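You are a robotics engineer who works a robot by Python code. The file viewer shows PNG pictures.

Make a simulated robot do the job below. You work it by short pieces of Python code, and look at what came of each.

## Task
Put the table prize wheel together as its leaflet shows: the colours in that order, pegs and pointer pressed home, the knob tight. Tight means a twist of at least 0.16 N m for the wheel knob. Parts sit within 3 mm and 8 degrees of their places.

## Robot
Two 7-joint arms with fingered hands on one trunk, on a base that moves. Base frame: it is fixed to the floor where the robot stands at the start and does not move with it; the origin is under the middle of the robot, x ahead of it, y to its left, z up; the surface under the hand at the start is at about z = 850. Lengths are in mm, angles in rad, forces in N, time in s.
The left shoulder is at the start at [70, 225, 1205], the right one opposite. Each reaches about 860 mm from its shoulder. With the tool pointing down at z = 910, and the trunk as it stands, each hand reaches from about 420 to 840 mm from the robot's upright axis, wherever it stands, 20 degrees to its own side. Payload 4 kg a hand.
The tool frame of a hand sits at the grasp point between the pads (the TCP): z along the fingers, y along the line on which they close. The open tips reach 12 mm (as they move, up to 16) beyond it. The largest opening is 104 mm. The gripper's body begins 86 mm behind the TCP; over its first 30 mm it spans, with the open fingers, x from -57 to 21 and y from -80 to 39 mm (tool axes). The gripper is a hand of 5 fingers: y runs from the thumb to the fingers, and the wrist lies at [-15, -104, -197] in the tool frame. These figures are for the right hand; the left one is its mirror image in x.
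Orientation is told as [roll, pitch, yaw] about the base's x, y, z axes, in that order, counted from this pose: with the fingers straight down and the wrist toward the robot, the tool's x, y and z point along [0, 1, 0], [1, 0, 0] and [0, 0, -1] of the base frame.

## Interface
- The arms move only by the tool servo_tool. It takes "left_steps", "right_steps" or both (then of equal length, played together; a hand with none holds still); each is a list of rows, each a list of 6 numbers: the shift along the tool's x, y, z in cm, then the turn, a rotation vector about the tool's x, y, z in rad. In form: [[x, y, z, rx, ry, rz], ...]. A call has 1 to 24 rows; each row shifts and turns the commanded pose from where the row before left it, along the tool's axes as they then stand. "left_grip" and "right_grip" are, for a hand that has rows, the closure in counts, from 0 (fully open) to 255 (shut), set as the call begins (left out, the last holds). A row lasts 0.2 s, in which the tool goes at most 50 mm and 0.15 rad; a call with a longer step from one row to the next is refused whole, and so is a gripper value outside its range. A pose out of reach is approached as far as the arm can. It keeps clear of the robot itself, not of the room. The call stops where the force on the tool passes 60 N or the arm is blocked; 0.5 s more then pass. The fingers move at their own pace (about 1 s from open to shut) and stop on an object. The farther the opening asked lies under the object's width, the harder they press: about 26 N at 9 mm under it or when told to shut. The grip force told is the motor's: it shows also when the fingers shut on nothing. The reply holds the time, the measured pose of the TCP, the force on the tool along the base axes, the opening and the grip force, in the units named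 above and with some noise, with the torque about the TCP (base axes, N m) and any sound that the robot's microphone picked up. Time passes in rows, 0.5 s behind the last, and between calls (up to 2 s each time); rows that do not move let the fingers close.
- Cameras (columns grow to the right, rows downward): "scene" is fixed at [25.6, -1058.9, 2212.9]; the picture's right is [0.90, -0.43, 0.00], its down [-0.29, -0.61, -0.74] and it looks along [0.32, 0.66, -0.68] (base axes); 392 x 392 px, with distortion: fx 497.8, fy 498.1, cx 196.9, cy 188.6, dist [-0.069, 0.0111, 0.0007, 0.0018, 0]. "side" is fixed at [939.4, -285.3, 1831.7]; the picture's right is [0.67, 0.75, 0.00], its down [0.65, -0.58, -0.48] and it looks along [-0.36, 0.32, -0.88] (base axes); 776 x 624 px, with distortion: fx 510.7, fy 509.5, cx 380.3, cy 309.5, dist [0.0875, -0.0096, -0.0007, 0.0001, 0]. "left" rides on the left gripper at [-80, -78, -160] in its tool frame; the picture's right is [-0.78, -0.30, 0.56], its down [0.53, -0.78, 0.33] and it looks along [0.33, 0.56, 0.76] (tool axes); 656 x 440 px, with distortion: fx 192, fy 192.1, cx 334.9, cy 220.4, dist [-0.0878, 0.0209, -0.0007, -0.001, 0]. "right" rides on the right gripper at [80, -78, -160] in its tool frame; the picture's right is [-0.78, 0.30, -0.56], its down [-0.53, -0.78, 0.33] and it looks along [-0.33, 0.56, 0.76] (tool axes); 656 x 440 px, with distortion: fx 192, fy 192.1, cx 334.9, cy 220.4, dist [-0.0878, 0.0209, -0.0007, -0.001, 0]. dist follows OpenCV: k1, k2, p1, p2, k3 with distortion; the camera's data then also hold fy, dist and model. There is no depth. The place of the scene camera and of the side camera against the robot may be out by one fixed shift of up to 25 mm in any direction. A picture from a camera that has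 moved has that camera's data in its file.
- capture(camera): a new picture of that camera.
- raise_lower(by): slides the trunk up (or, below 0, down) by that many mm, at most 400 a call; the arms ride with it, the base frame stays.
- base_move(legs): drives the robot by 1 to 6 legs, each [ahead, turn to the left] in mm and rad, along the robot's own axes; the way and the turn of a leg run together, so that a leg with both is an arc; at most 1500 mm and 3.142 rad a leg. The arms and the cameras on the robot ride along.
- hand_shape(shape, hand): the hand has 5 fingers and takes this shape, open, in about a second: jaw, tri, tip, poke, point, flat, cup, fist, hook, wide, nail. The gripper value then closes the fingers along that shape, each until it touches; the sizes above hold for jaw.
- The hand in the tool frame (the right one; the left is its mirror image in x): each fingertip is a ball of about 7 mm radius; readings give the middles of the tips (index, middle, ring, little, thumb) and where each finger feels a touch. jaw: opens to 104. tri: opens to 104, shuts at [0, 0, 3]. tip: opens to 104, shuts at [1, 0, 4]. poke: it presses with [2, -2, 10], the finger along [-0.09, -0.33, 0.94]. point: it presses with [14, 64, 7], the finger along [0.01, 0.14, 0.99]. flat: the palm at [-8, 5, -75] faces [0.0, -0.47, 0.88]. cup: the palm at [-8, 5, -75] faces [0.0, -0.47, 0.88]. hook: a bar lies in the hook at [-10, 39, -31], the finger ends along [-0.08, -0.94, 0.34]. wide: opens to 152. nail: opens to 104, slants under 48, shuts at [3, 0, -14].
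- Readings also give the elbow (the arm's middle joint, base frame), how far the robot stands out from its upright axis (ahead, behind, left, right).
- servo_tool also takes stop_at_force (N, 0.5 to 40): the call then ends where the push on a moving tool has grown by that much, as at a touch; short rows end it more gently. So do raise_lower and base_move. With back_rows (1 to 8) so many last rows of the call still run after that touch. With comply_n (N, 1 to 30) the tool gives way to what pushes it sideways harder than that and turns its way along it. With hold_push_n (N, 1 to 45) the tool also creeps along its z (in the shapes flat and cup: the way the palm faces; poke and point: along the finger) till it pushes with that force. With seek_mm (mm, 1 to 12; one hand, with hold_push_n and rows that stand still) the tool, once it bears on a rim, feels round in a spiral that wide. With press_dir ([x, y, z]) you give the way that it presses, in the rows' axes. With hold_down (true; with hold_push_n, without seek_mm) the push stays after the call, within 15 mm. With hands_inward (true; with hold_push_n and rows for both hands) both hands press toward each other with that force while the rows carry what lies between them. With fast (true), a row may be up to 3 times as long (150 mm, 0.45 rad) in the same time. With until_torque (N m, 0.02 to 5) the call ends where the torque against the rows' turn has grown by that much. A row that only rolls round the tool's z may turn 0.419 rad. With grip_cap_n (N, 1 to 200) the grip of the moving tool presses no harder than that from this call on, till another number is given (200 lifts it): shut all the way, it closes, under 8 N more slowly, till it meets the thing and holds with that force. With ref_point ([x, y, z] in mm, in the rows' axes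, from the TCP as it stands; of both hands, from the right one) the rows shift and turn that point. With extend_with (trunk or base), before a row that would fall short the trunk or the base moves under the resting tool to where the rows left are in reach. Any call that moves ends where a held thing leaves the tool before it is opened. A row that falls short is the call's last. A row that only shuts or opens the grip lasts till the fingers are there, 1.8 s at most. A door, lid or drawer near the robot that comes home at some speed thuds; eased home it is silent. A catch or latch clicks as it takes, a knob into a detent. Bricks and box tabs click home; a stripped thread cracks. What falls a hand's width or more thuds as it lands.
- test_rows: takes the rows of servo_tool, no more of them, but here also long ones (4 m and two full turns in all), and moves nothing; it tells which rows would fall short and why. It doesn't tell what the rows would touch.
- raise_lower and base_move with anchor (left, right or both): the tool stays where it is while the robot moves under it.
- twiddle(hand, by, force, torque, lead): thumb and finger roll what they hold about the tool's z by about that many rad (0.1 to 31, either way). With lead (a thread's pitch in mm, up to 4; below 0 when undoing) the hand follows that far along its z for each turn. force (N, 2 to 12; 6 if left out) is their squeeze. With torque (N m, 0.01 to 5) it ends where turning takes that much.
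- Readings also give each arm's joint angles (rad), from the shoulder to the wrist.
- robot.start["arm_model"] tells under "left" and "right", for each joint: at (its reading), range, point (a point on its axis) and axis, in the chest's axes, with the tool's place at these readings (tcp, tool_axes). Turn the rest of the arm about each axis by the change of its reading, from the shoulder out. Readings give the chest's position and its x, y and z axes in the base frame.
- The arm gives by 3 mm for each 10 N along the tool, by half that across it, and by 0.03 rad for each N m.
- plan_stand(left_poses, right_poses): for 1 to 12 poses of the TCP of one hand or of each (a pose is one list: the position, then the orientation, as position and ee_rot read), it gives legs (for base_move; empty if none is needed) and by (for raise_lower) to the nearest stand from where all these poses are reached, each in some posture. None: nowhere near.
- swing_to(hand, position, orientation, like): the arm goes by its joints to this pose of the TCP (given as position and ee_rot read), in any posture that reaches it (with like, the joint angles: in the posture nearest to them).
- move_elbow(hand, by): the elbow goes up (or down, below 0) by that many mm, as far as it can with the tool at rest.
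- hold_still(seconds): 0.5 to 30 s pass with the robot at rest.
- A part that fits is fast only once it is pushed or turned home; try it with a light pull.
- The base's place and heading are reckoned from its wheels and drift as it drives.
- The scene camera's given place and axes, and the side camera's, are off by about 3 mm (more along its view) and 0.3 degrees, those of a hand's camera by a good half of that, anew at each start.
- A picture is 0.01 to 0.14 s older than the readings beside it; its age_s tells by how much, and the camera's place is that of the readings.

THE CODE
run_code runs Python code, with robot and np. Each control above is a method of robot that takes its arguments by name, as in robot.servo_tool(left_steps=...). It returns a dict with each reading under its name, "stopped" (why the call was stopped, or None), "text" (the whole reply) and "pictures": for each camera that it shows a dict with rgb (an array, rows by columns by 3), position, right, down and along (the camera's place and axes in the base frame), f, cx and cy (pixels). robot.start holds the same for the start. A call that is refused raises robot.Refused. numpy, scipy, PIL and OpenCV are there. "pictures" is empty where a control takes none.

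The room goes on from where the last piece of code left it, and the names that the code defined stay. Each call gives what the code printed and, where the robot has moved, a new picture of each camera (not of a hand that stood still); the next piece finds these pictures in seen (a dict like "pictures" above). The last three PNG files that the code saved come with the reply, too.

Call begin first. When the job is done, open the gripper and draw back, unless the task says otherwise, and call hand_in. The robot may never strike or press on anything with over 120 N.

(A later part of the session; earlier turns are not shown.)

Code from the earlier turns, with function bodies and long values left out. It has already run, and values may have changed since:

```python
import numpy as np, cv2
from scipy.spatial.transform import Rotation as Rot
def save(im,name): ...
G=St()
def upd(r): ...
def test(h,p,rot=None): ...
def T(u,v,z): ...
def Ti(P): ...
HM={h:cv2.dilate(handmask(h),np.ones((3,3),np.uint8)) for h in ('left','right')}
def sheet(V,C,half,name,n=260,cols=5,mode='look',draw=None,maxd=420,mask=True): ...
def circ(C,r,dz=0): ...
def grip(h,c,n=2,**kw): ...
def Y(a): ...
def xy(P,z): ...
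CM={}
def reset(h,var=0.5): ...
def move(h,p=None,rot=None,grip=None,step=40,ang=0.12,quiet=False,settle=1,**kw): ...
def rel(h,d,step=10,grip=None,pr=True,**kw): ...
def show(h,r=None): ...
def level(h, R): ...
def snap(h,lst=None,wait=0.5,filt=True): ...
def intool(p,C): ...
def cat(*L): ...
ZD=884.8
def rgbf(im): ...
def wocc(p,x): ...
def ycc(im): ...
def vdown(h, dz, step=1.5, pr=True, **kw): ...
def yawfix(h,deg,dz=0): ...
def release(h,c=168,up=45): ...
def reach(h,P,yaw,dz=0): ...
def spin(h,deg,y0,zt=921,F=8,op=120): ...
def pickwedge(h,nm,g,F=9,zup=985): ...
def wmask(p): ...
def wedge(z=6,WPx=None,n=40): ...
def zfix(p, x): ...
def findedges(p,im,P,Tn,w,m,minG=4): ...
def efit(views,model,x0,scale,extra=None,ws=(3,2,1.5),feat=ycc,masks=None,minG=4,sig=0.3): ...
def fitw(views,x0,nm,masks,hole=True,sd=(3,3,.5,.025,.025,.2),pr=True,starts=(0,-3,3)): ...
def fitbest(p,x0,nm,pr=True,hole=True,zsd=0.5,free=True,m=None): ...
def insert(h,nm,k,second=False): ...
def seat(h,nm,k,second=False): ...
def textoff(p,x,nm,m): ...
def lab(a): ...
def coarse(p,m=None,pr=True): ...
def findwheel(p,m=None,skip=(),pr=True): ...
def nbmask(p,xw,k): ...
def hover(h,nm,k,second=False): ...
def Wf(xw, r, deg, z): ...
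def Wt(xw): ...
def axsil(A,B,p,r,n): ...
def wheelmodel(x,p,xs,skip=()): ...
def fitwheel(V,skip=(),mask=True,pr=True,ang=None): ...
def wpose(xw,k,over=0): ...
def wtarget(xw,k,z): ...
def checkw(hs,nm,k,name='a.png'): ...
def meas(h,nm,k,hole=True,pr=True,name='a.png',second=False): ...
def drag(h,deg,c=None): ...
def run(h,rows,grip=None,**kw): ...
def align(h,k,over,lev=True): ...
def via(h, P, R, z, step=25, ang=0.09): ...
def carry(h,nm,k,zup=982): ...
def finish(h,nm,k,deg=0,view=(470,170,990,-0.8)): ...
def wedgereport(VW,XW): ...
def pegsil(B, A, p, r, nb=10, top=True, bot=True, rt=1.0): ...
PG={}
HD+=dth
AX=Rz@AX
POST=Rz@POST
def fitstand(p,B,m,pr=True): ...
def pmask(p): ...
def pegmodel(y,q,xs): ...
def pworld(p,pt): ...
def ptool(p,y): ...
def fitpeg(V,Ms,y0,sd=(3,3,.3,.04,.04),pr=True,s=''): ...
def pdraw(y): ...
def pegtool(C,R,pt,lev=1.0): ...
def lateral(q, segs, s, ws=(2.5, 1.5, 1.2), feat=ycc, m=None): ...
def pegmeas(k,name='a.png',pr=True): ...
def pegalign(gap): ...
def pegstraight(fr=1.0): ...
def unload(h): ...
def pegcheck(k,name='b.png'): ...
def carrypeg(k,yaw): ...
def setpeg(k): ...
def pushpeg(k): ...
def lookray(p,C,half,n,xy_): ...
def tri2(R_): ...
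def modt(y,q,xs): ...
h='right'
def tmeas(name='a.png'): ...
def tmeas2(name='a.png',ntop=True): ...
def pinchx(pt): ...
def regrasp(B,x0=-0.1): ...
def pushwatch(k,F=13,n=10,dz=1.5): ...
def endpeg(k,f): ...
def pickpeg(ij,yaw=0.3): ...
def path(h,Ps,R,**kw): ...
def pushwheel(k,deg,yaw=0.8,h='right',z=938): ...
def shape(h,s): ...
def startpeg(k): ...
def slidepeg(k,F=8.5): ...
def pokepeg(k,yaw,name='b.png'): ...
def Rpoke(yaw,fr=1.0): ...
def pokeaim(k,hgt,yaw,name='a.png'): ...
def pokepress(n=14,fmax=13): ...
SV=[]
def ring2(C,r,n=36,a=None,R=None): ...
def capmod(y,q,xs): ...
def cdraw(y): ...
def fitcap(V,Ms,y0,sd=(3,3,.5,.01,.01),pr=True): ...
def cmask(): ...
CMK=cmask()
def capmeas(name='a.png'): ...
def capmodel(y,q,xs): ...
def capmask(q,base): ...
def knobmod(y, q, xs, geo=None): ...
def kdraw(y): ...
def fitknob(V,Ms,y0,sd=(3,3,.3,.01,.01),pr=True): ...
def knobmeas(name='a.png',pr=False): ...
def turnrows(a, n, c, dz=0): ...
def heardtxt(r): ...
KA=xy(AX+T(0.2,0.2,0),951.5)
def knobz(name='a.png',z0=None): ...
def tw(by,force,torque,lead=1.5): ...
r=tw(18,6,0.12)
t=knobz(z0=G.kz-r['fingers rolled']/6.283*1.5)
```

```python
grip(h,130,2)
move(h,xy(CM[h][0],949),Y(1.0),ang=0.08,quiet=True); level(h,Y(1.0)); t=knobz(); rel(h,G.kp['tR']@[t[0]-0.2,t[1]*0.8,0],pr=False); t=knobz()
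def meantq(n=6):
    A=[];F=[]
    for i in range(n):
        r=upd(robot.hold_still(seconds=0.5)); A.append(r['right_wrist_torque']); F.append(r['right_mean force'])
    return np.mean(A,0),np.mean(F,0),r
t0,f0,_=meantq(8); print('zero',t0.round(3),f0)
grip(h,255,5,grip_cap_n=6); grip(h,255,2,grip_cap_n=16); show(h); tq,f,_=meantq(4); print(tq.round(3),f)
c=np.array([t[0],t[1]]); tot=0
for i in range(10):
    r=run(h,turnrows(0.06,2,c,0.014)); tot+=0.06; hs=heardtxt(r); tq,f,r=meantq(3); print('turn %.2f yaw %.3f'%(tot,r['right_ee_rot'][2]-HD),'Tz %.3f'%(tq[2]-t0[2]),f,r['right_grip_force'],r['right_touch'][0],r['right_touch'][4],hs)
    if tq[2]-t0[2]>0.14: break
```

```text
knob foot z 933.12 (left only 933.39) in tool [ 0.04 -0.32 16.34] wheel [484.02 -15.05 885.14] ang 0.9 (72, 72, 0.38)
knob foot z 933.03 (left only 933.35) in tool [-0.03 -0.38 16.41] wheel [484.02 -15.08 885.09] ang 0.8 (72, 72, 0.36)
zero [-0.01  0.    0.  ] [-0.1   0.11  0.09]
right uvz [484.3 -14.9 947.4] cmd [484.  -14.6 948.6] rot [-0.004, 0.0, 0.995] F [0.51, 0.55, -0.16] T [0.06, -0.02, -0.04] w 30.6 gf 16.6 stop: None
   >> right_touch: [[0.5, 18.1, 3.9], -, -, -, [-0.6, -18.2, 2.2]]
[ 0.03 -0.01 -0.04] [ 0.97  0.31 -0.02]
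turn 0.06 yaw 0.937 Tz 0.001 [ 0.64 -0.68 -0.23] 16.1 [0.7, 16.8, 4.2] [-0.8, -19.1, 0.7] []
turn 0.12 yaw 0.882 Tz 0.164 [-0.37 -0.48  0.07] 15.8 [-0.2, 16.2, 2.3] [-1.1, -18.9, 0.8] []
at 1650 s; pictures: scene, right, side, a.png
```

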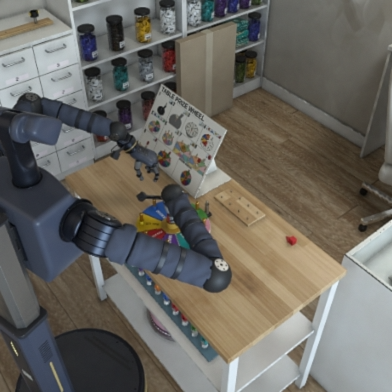

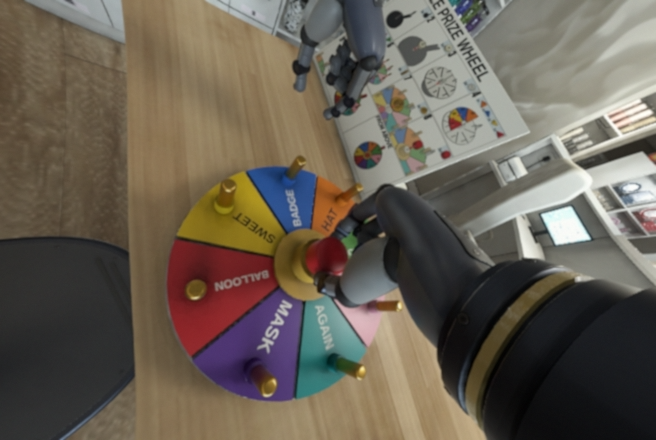

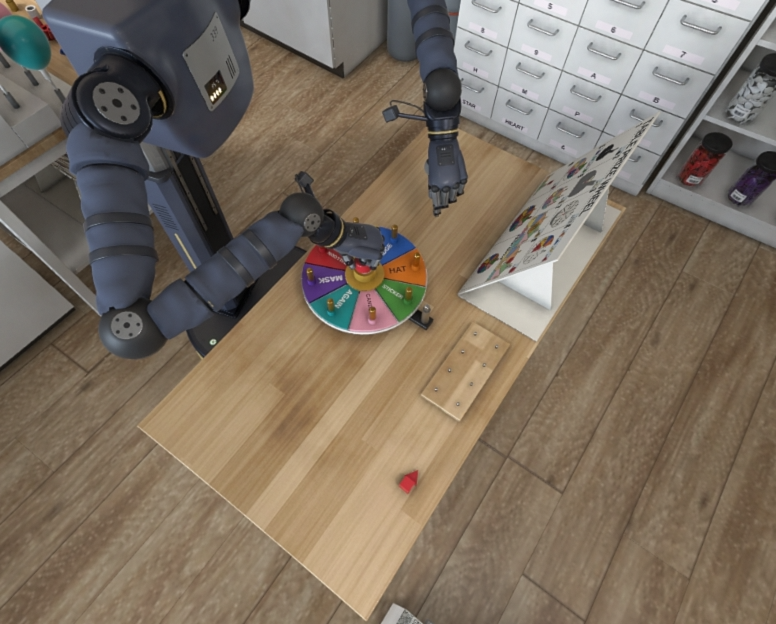

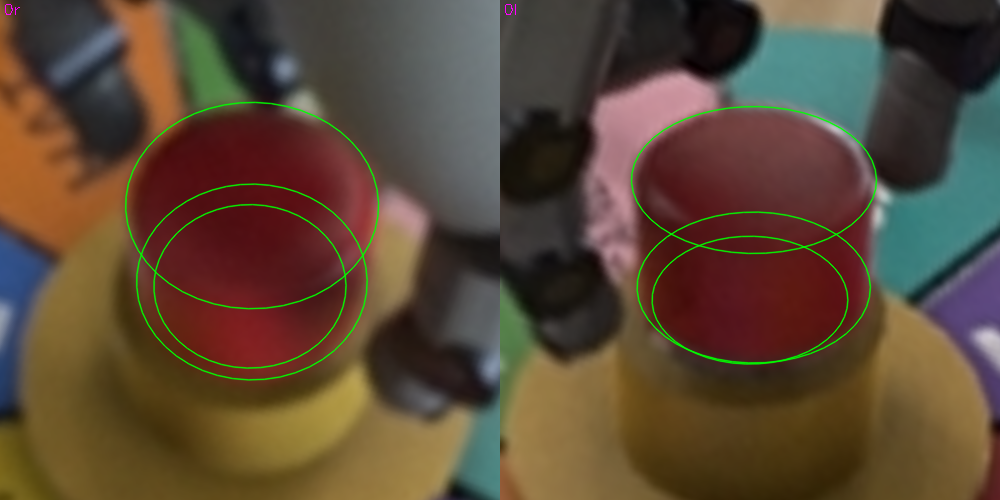

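```python
tq,f,r=meantq(5); print('Tz %.3f'%(tq[2]-t0[2]))
for i in range(12):
    r=run(h,turnrows(0.025,1,c,0.005)); tot+=0.025; hs=heardtxt(r); tq,f,r=meantq(5); print('turn %.3f yaw %.3f'%(tot,r['right_ee_rot'][2]-HD),'Tz %.3f'%(tq[2]-t0[2]),f,r['right_grip_force'],r['right_touch'][0],r['right_touch'][4],hs)
    if tq[2]-t0[2]>0.225 or hs: break
```

```text
Tz 0.247
turn 0.145 yaw 0.857 Tz 0.297 [ 1.86 -1.09  0.02] 16.1 [-0.5, 16.2, 4.3] [-0.3, -19.4, 0.0] []
at 1656 s; pictures: scene, side
```

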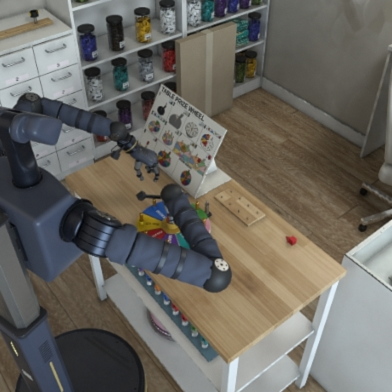

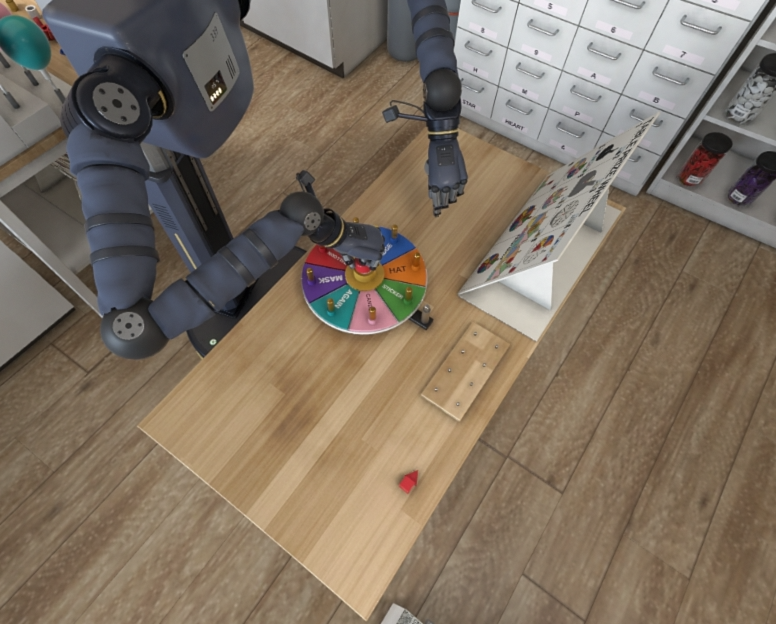

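```python
r=grip(h,120,3); print(heardtxt(r)); show(h); t=knobz(); vdown(h,-50,8,pr=False)
move(h,T(720,-250,985),Y(0.5),quiet=True)
# a low look from the left hand at the gap under the knob
move('left',T(500,150,965),Y(-0.9),quiet=True)
pl=snap('left'); xl=fitwheel([pl],mask=capmask(pl,HM['left']))
sheet([pl],xy(AX,930),45,'b.png',n=700,mask=False,maxd=600)
# pointer fit
im=np.vstack([sheet(SV,T(799,-297,870),40,None,n=400,cols=3,mask=False,mode='patch')]); save(im,'c.png')
```

```text
[]
right uvz [483.7 -14.1 948.5] cmd [484.1 -14.7 948.4] rot [0.002, 0.004, 0.85] F [0.14, -0.23, -0.58] T [0.02, 0.01, -0.01] w 55.1 gf 0.1 stop: None
knob foot z 933.09 (left only 933.26) in tool [-0.15 -0.13 16.65] wheel [484.02 -15.05 885.15] ang 0.8 (71, 72, 0.37)
wheel [484.27 -16.04 885.45] ang 0.81 tilt [ 1. -1.] (239, 249, 0.17) 25
at 1664 s; pictures: scene, right, left, side, a.png, b.png, c.png
```

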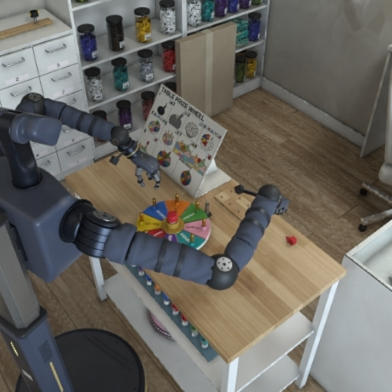

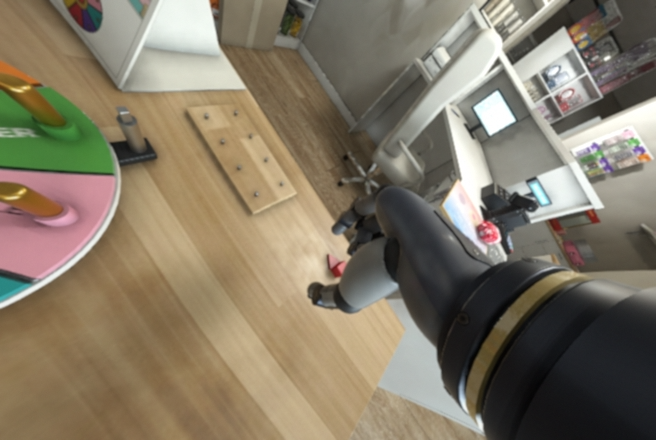

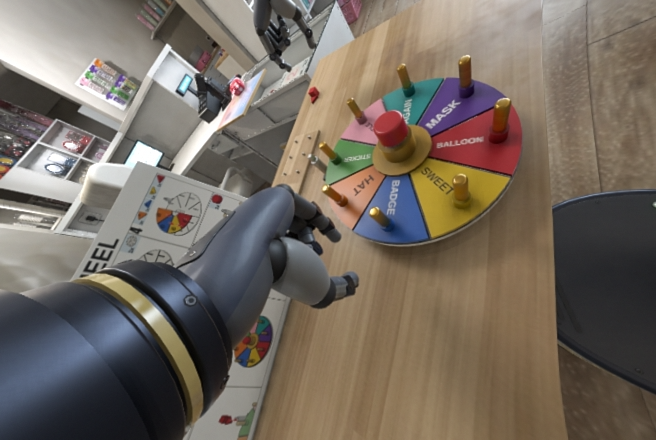

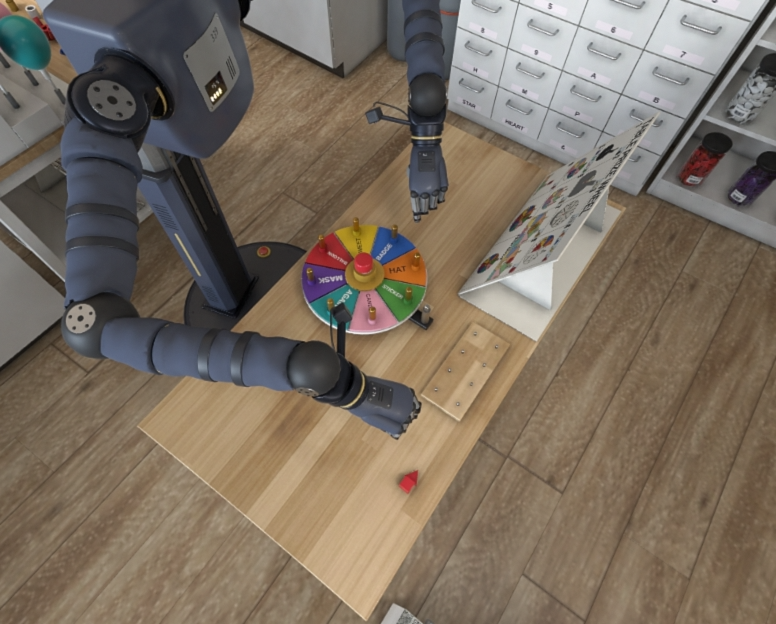

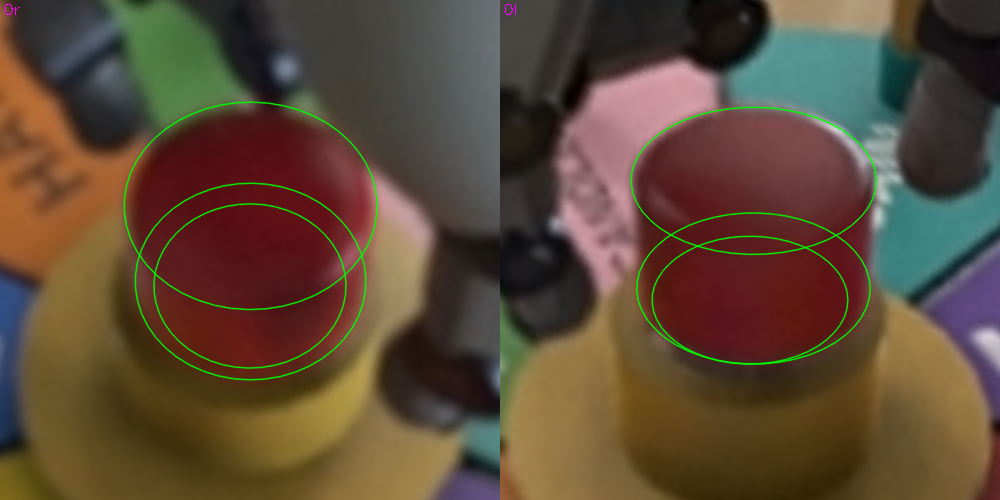

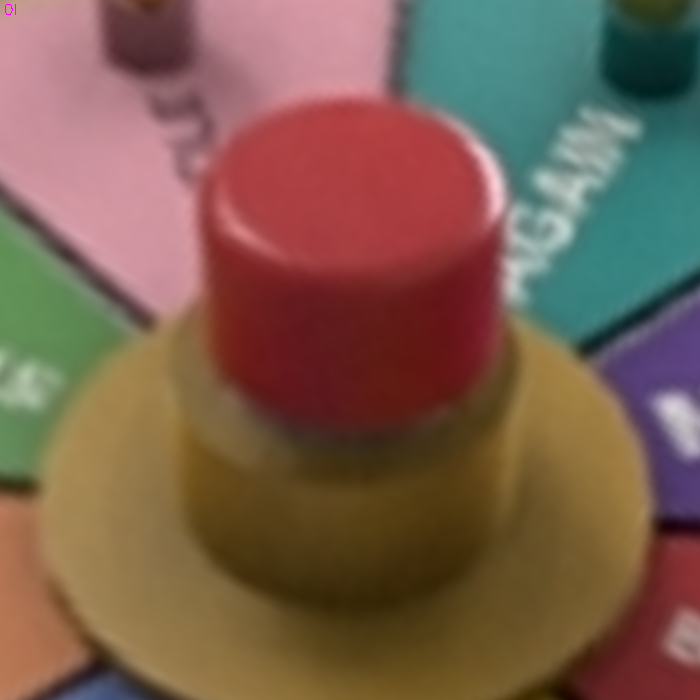

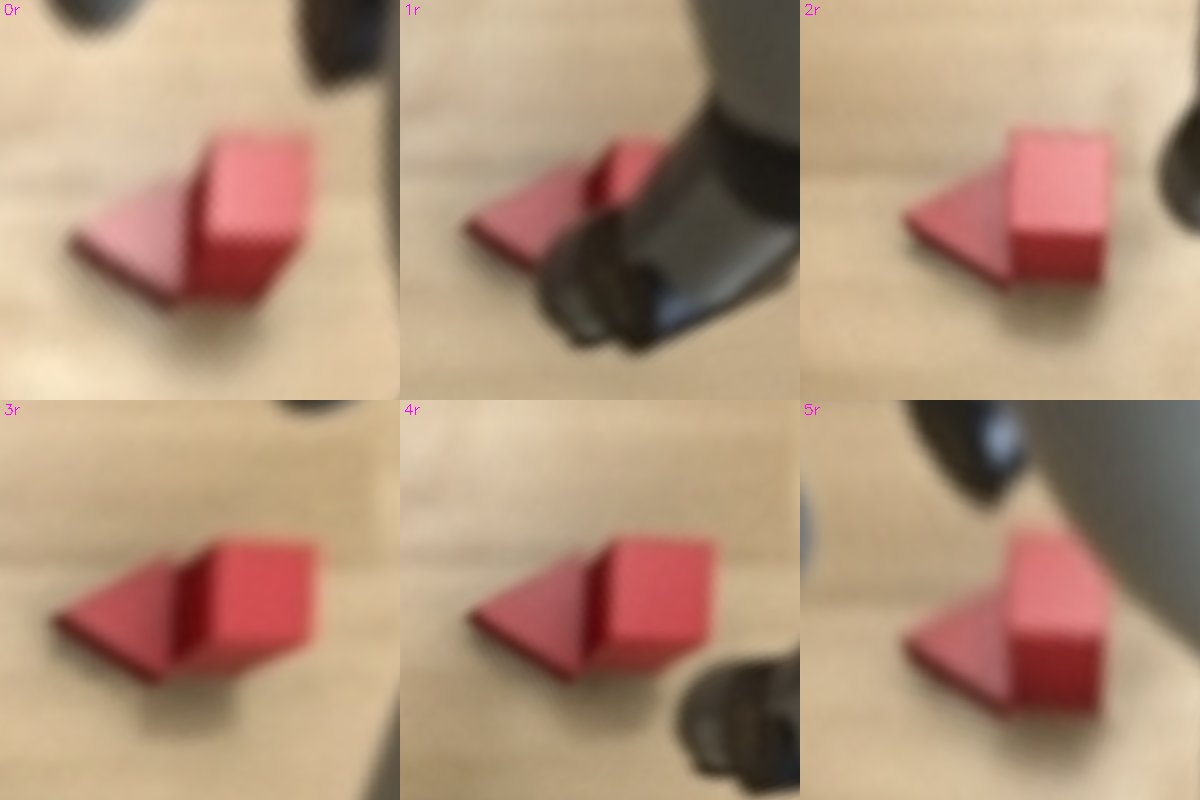

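```python
def ptrR(y): return Rot.from_rotvec([y[3],y[4],0]).as_matrix()@Rot.from_rotvec([0,0,HD+y[5]]).as_matrix()
def ptredges(g):
    a,H,b,L,t=g  # local x along the arrow
    V=lambda *p:np.array(p,float); E=[]
    cs=[(a,a),(-a,a),(-a,-a),(a,-a)]; ns=[V(0,1,0),V(-1,0,0),V(0,-1,0),V(1,0,0)]
    for i in range(4):
        p,q=cs[i],cs[(i+1)%4]
        E.append((V(*p,H),V(*q,H),V(0,0,1),ns[i],6))
        if i!=3: E.append((V(*p,0),V(*q,0),V(0,0,-1),ns[i],5))
        E.append((V(*q,t+1 if q[0]>0 else 0),V(*q,H),ns[i],ns[(i+1)%4],4))
    for s in (1,-1):
        n=V(b,s*L,0); n/=np.linalg.norm(n)
        E.append((V(a,s*b,t),V(a+L,0,t),V(0,0,1),n,7)); E.append((V(a,s*b,0),V(a+L,0,0),V(0,0,-1),n,7))
    return E
def ptrmod(y,q,xs,g=None,gs=None):
    g=PG if g is None else g; gs=g if gs is None else gs
    R=ptrR(y); Rs=ptrR(xs); cam=Rs.T@(q['position']-xs[:3]); out=[]
    for (A,B,n1,n2,n),(As,Bs,m1,m2,_) in zip(ptredges(g),ptredges(gs)):
        v=cam-(As+Bs)/2; v/=np.linalg.norm(v); f1,f2=m1@v,m2@v
        if max(f1,f2)<0.08: continue
        if As[0]>=gs[0] and Bs[0]>gs[0]+1 and m1[2]>0 and f2>0.05: continue  # thin plate: use the outer silhouette only
        s=np.linspace(0.15,0.85,n)[:,None]; Ps=As+(Bs-As)*s
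        # hide points behind the block
        ok=np.ones(n,bool)
        for lam in np.linspace(1.5,40,30):
            X=Ps+v*lam; ok&=~((abs(X[:,0])<gs[0]+0.8)&(abs(X[:,1])<gs[0]+0.8)&(X[:,2]>0)&(X[:,2]<gs[1]+0.8))|(Bs[0]<=gs[0]+1)
        P=(A+(B-A)*s)[ok]
        if len(P): out.append((P@R.T+y[:3],np.tile(R@((B-A)/np.linalg.norm(B-A)),(len(P),1))))
    return cat(*out)
def ptrdraw(y,g=None):
    R=ptrR(y); return [np.array([A,B])@R.T+y[:3] for A,B,_,_,_ in ptredges(PG if g is None else g)]
c0=T(801,-308.5,849.7); z0=np.array([c0[0],c0[1],np.pi/2-0.02,10,21,13,22,4])
up=lambda z:np.r_[z[:2],849.7,0,0,z[2]]
Vp=[SV[i] for i in (0,2,3,4,5)]
def smask(p):
    m=CMK.copy(); return m
zp=efit(Vp,lambda z,q,zs:ptrmod(up(z),q,up(zs),z[3:],zs[3:]),z0,[1,1,.02,1,1,1,1,1],lambda z:(z-z0)/np.array([5,5,.2,1,3,2,3,1]),(3,2,1.5,1.5),rgbf,[CMK]*5)
print(Ti(np.r_[zp[:2],0]),zp[2:],G.fit); PG=zp[3:]; PT=up(zp)
sheet(Vp,PT[:3]+T(0,8,10),30,'a.png',n=450,cols=3,mask=False,draw=ptrdraw(PT))
```

```text
[ 800.95 -309.12    0.  ] [ 1.46  9.94 21.46 11.95 21.93  5.17] (249, 251, 0.36)
at 1664 s; pictures: a.png
```

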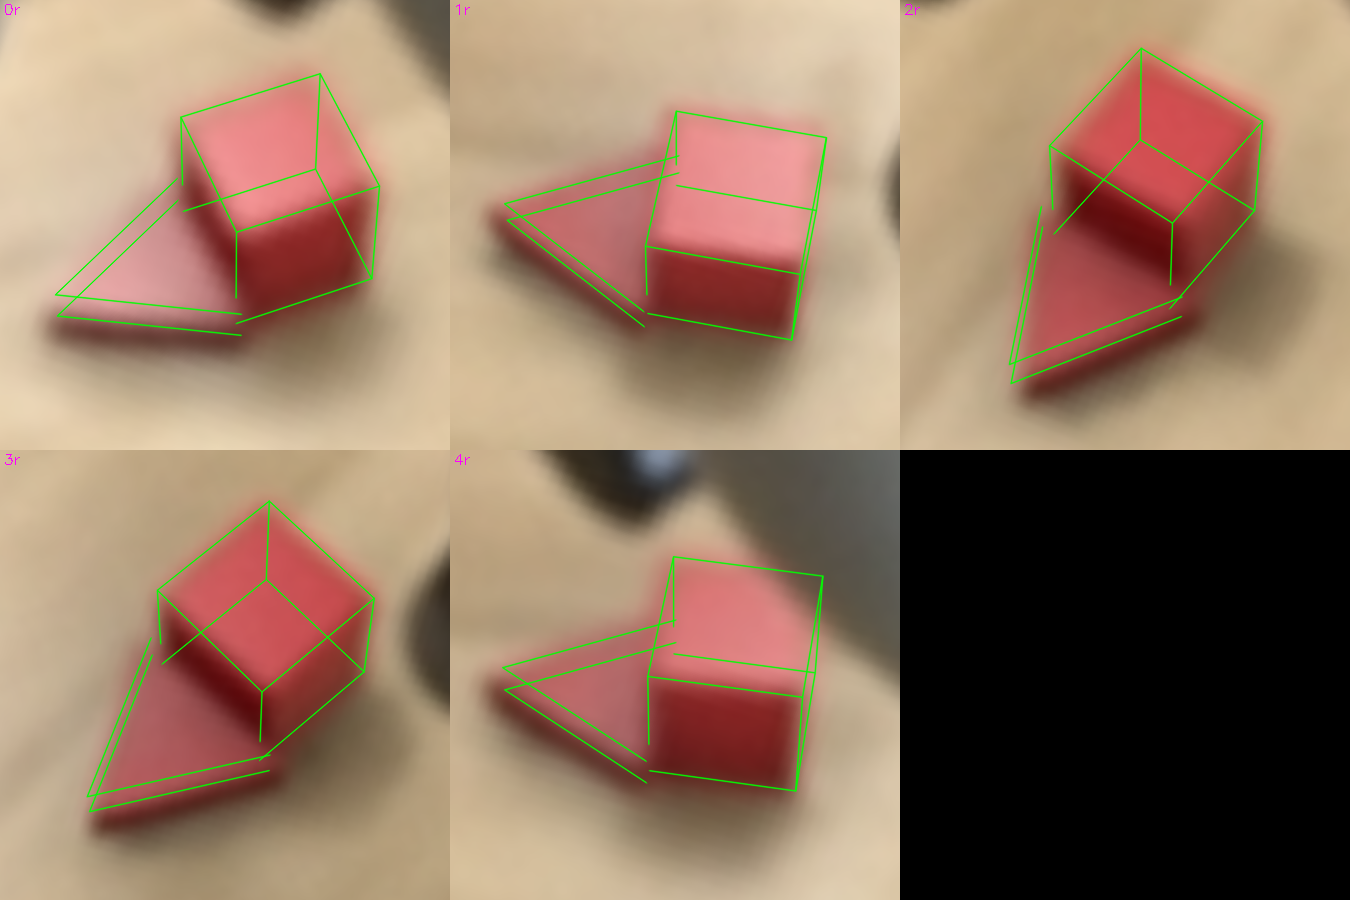

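```python
def redf(rgb):
    a=rgb.astype(float); return ((a[...,0]-a[...,1])/(a.sum(2)+40)*300)[...,None]
def ptrsil(y,q,xs,g=None,gs=None):
    g=PG if g is None else g; gs=g if gs is None else gs
    R=ptrR(y); Rs=ptrR(xs); cam=Rs.T@(q['position']-xs[:3]); out=[]; a,H,b,L,t=gs
    def inside(X,m):
        blk=(abs(X[:,0])<a+m)&(abs(X[:,1])<a+m)&(X[:,2]>-m)&(X[:,2]<H+m)
        arr=(X[:,0]>a-m)&(abs(X[:,1])<b*(1-(X[:,0]-a)/L)+m)&(X[:,2]>-m)&(X[:,2]<t+m); return blk,arr
    for (A,B,n1,n2,n),(As,Bs,m1,m2,_) in zip(ptredges(g),ptredges(gs)):
        v=cam-(As+Bs)/2; v/=np.linalg.norm(v); f1,f2=m1@v,m2@v
        if f1*f2>0: continue
        s=np.linspace(0.15,0.85,n)[:,None]; Ps=As+(Bs-As)*s; ok=np.ones(n,bool); isarr=Bs[0]>a+1
        for lam in np.linspace(-40,40,81):
            blk,arr=inside(Ps+v*lam,1.5); ok&=~(blk if isarr else arr)
        P=(A+(B-A)*s)[ok]
        if len(P): out.append((P@R.T+y[:3],np.tile(R@((B-A)/np.linalg.norm(B-A)),(len(P),1))))
    return cat(*out)
c0=T(800.5,-309,849.7); z0=np.array([c0[0],c0[1],np.pi/2-0.02,10,21,13,23,4])
for ft in (redf,ycc):
    zp=efit(Vp,lambda z,q,zs:ptrsil(up(z),q,up(zs),z[3:],zs[3:]),z0,[1,1,.02,1,1,1,1,1],lambda z:(z-z0)/np.array([5,5,.2,1,3,2,3,1]),(3,2.5,2,2),ft,[CMK]*5)
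    print(Ti(np.r_[zp[:2],0]),zp[2:].round(3),G.fit)
    if ft is redf: PG=zp[3:]; PT=up(zp)
sheet(Vp,PT[:3]+T(0,8,10),30,'a.png',n=450,cols=3,mask=False,draw=ptrdraw(PT))
```

```text
[ 800.21 -308.13    0.  ] [ 1.52  9.46 23.39 13.51 23.95  5.21] (171, 171, 0.25)
[ 800.28 -308.31    0.  ] [ 1.45 10.04 22.86 14.47 19.89  5.37] (169, 169, 0.28)
at 1664 s; pictures: a.png
```

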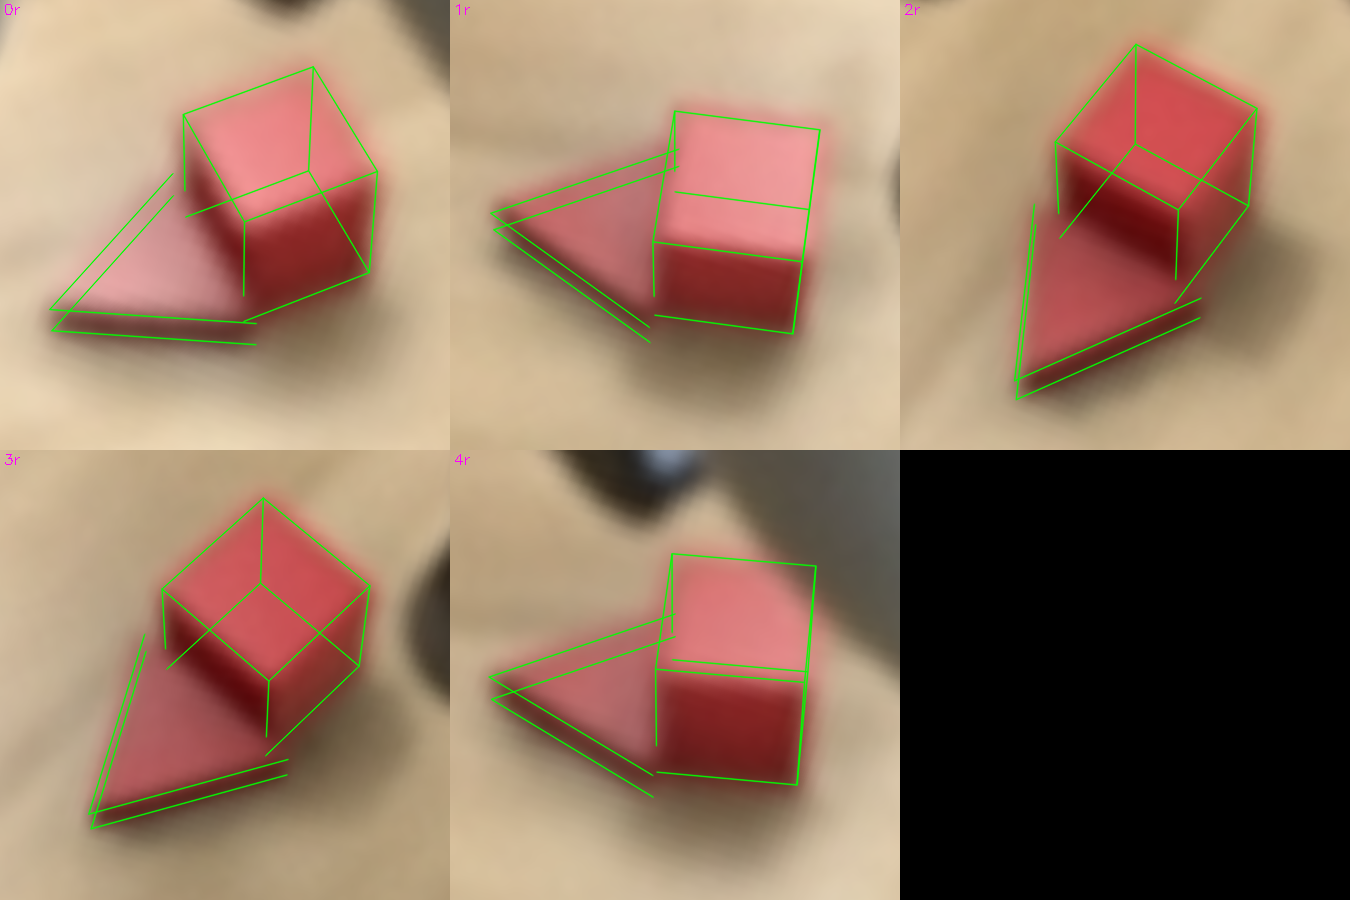

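```python
PV=[]
move('left',T(530,150,965),Y(-0.7),quiet=True)
for P,yw in [((690,-60,975),0.2),((690,-30,970),0.9),((660,-10,968),1.58),((700,0,960),1.58),((700,-60,960),1.2)]:
    move(h,T(*P),Y(yw),grip=150,quiet=True); q=snap(h); PV.append(q)
test(h,xy(POST,928),Y(1.62)); PV.append(snap('left'))
sheet(PV,POST-[0,0,6],18,'a.png',n=400,cols=3,mask=False,maxd=600)
sq=np.array([POST+T(a,b,0) for a,b in ((4,4),(-4,4),(-4,-4),(4,-4),(4,4))])
sheet(PV,POST,18,'b.png',n=400,cols=3,mask=False,maxd=600,mode='patch',draw=[sq])
```

```text
every row is in reach
right fingertips at the last pose, as now bent (base frame): [[624.0, 154.0, 922.0], [640.0, 124.0, 973.0], [657.0, 126.0, 981.0], [668.0, 128.0, 987.0], [639.0, 98.0, 923.0]]
at 1675 s; pictures: scene, right, left, side, a.png, b.png
```

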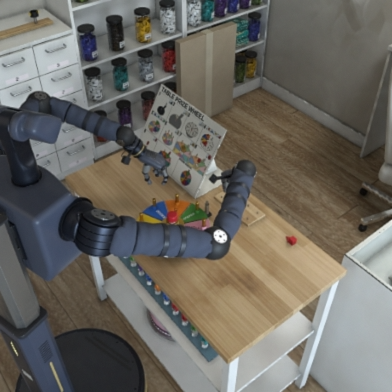

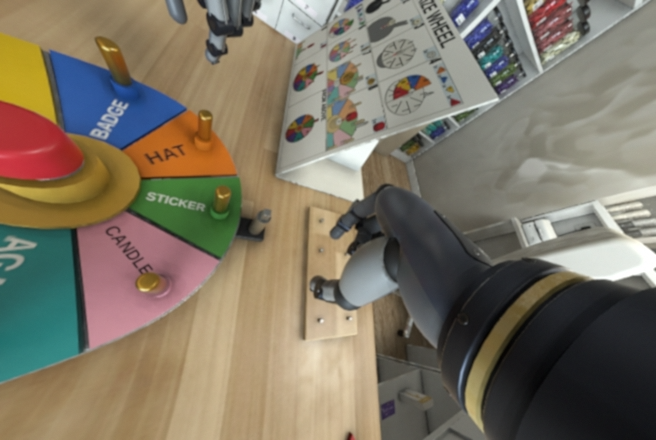

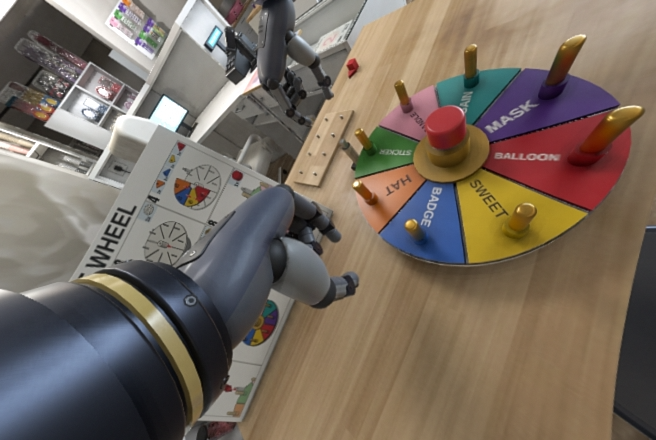

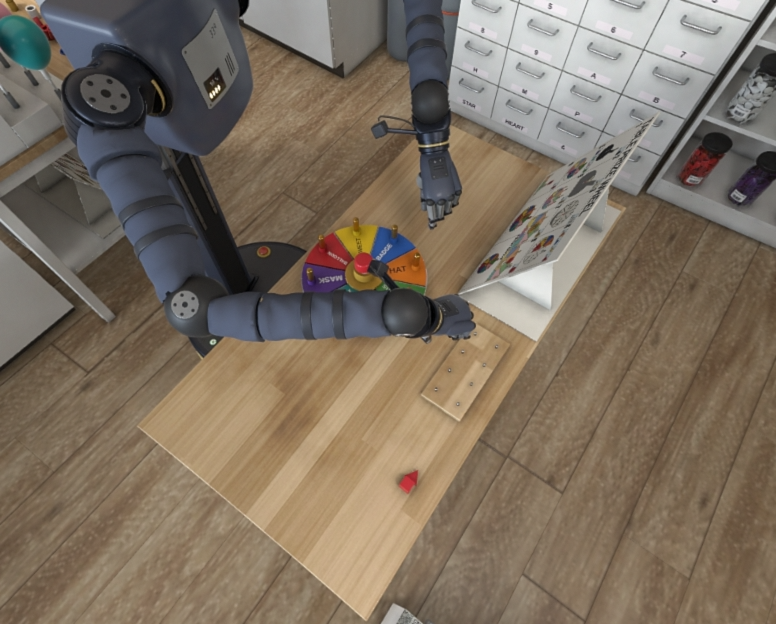

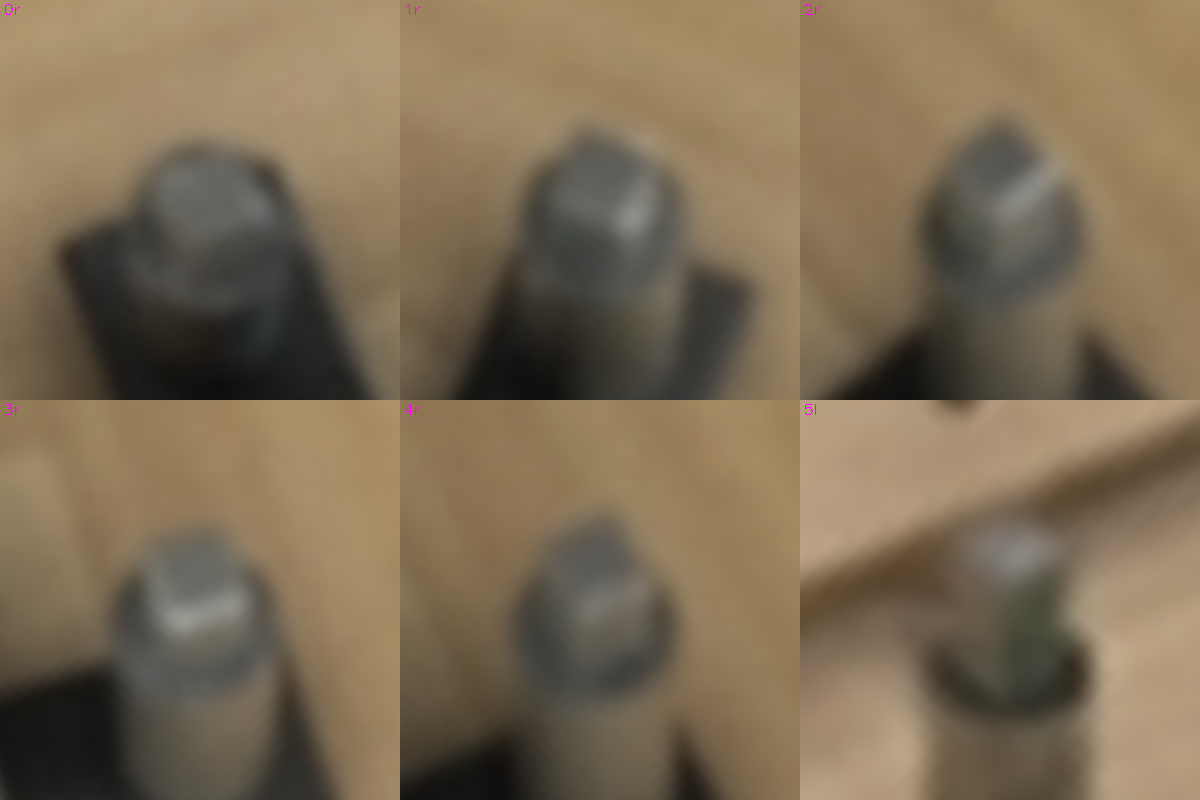

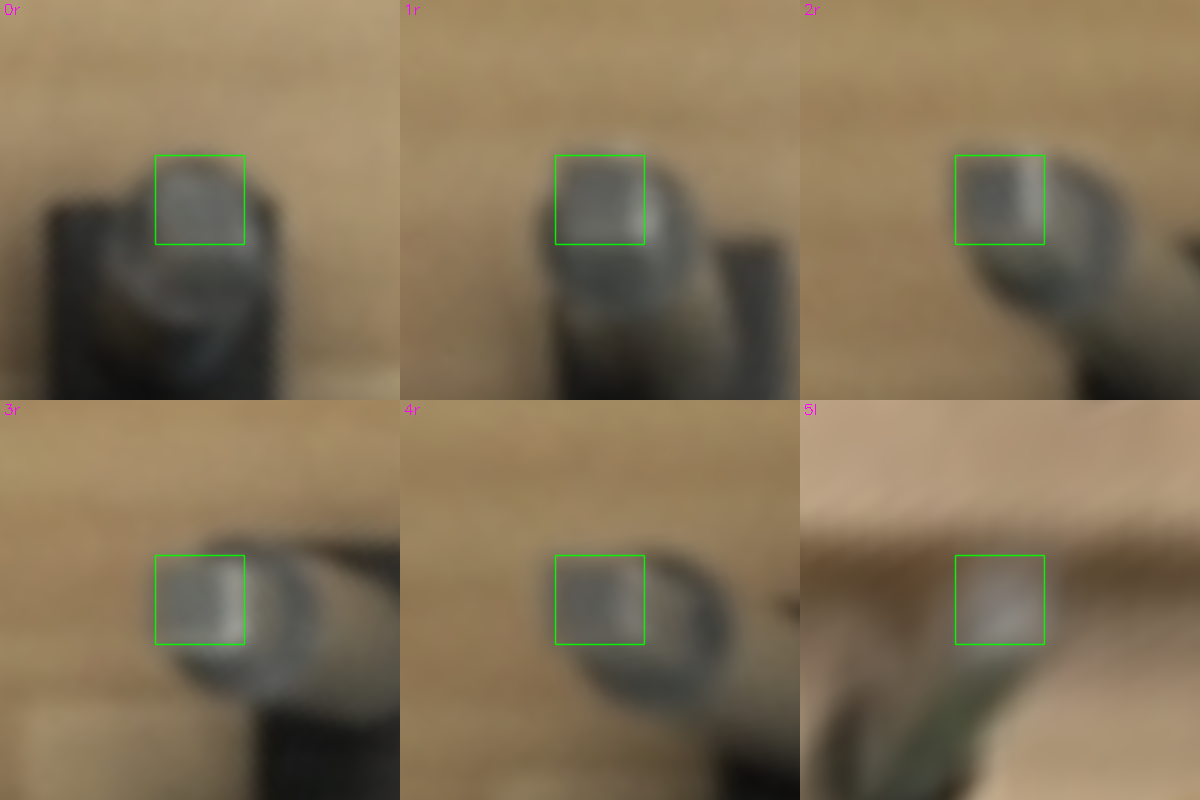

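```python
def ptr2tool(p,y): return (intool(p,y[:3]),p['tR'].T@ptrR(y))
def ptrpose(P,R):
    n=R[:,2]; rv=np.cross([0,0,1],n); s=np.linalg.norm(rv); rv=rv/s*np.arcsin(s) if s>1e-9 else rv
    R0=Rot.from_rotvec(rv).as_matrix().T@R; a=np.arctan2(R0[1,0],R0[0,0])-HD; return np.r_[P,rv[:2],a%(2*np.pi)]
def ptrworld(p,pt): return ptrpose(p['tp']+p['tR']@pt[0],p['tR']@pt[1])
def fitptr(V,Ms,y0,sd=(3,3,.3,.01,.01,.05),pr=True):
    y0=np.array(y0,float); y=efit(V,ptrsil,y0,[1,1,1,.01,.01,.02],lambda y:(y-y0)/np.array(sd),(3,2.5,2),redf,Ms); pt=ptr2tool(V[0],y)
    if pr: print('ptr',Ti(y[:3]),'tilt',(y[3:5]*1000).round(0),'head %.3f'%y[5],G.fit,'tool',pt[0],'axis',(pt[1][:2,2]*1000).round(0),'yaw in tool %.3f'%np.arctan2(pt[1][1,0],pt[1][0,0]))
    return y
R=Y(-0.05); move(h,xy(CM[h][0],985),None,quiet=True,settle=0); move(h,xy(PT,985),R,grip=155,quiet=True); move(h,xy(PT,920),R,step=20,quiet=True); level(h,R); move(h,xy(PT,893),R,step=8,quiet=True)
p=snap(h); WM=wmask(p)|CMK; y=fitptr([p],[WM],PT); sheet([p],PT[:3]+T(0,5,10),35,'b.png',n=600,mask=False,draw=ptrdraw(y))
move(h,xy(CM[h][0]+(y[:3]-p['tp'])*0.8,867.7),None,step=5,quiet=True,stop_at_force=4); show(h)
for i in range(3):
    p=snap(h); y=fitptr([p],[WM],y); t=intool(p,y[:3])
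    if abs(t[0]-0.4)<0.6 and abs(t[1])<0.8: break
    rel(h,p['tR']@[(t[0]-0.4)*0.85,t[1]*0.7,0],pr=False)
G.pt=ptr2tool(p,y); sheet([p],PT[:3]+T(0,5,10),35,'a.png',n=600,mask=False,draw=ptrdraw(y))
```

```text
ptr [ 799.83 -308.28  849.68] tilt [ 2. -3.] head 1.492 (28, 28, 0.2) tool [ 0.47  0.03 43.18] axis [-6. -7.] yaw in tool 0.028
right uvz [ 799.  -308.4  867. ] cmd [ 799.7 -308.3  867.6] rot [-0.005, 0.004, -0.051] F [1.0, 0.2, 0.0] T [0.03, -0.02, -0.01] w 41.3 gf 0.0 stop: None
ptr [ 800.7  -308.09  849.64] tilt [-0. -3.] head 1.509 (20, 20, 0.18) tool [ 0.52  0.91 17.81] axis [-4. -7.] yaw in tool 0.011
ptr [ 801.27 -307.91  849.61] tilt [-2. -3.] head 1.511 (20, 20, 0.14) tool [ 0.61  0.99 17.84] axis [-3. -6.] yaw in tool 0.009
ptr [ 800.77 -308.17  849.56] tilt [-3. -3.] head 1.517 (18, 18, 0.13) tool [-0.1  -0.21 17.88] axis [-2. -6.] yaw in tool 0.003
at 1686 s; pictures: scene, right, side, b.png, a.png
```

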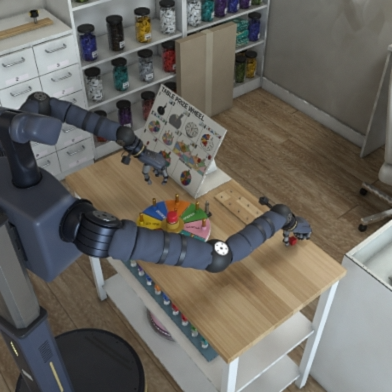

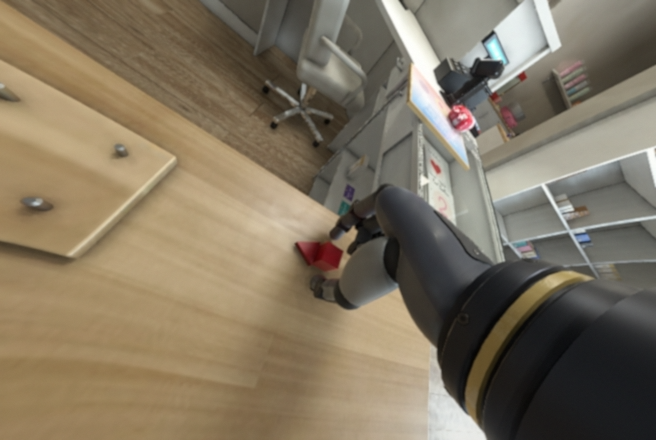

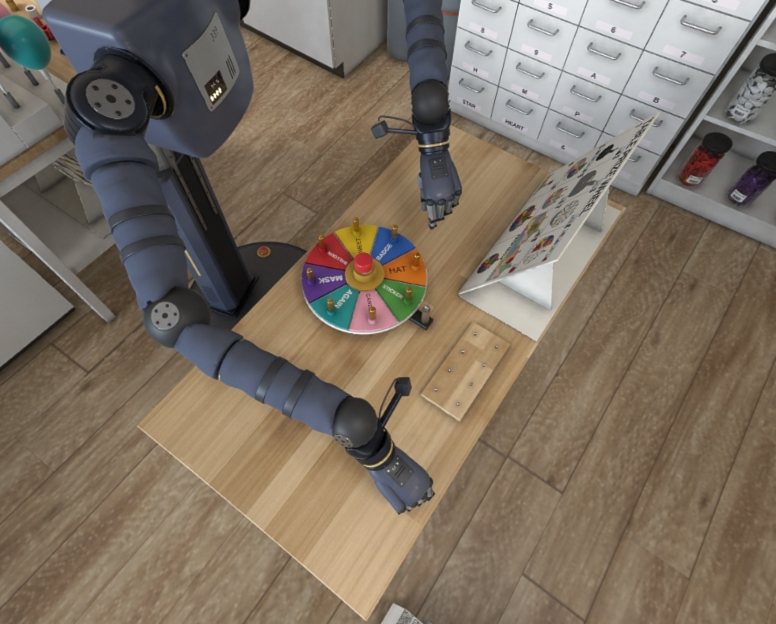

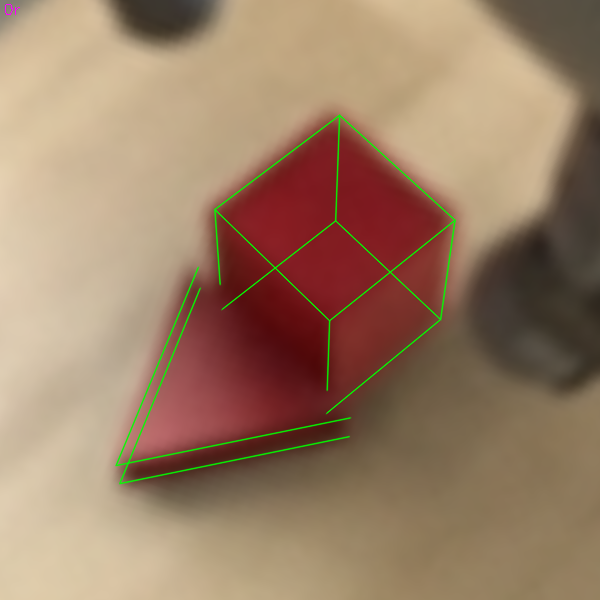

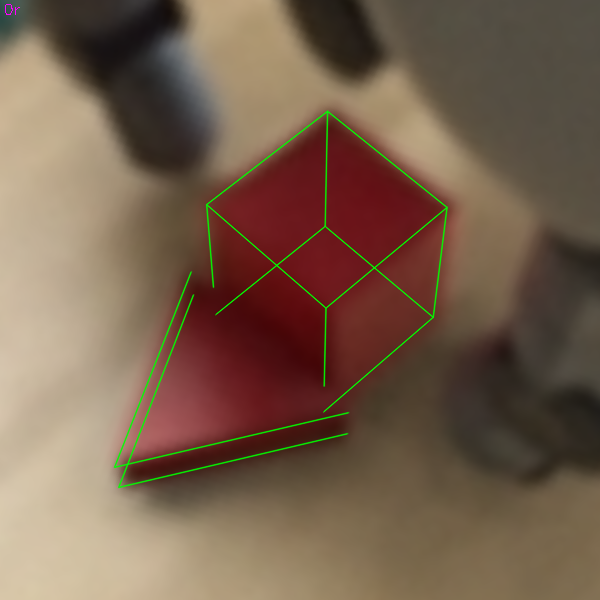

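```python
grip(h,255,6,grip_cap_n=5.5); show(h); grip(h,255,2,grip_cap_n=10); show(h)
vdown(h,-25,4); p=snap(h); PM=wmask(p); y=fitptr([p],[PM],ptrworld(p,G.pt),sd=(3,3,.5,.04,.04,.08)); G.pt=ptr2tool(p,y)
sheet([p],y[:3]+T(0,5,10),35,'a.png',n=600,mask=False,draw=ptrdraw(y))
im=p['rgb'].copy(); im[PM>0]=im[PM>0]//2+np.array([60,0,60],np.uint8); save(cv2.resize(im[200:320,270:390],(720,720)),'b.png')
```

```text
right uvz [ 801.  -307.   866.3] cmd [ 801.1 -308.   867.4] rot [-0.005, 0.004, -0.051] F [-0.05, 0.06, 0.19] T [-0.01, -0.01, 0.04] w 11.2 gf 5.2 stop: None
   >> right_touch: [[0.6, 6.9, 5.4], -, -, -, [0.2, -12.9, 2.6]]
right uvz [ 801.  -307.   866.3] cmd [ 801.1 -308.   867.4] rot [-0.005, 0.004, -0.051] F [0.18, 0.03, 0.27] T [0.0, -0.01, 0.0] w 10.7 gf 10.0 stop: None
   >> right_touch: [[0.1, 7.9, 5.5], -, -, -, [-0.3, -12.4, 3.2]]
right uvz [ 800.5 -307.4  892.1] cmd [ 801.  -307.9  892.4] rot [-0.005, 0.004, -0.051] F [0.0, 0.1, 0.3] T [-0.02, 0.03, -0.04] w 10.2 gf 10.0 stop: None
   >> right_touch: [[0.9, 7.5, 4.7], -, -, -, [1.1, -13.0, 2.8]]
ptr [ 798.57 -308.12  874.43] tilt [-15.  -6.] head 1.498 (18, 18, 0.1) tool [-0.14 -2.34 17.98] axis [10. -7.] yaw in tool 0.022
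at 1691 s; pictures: scene, right, side, a.png, b.png
```

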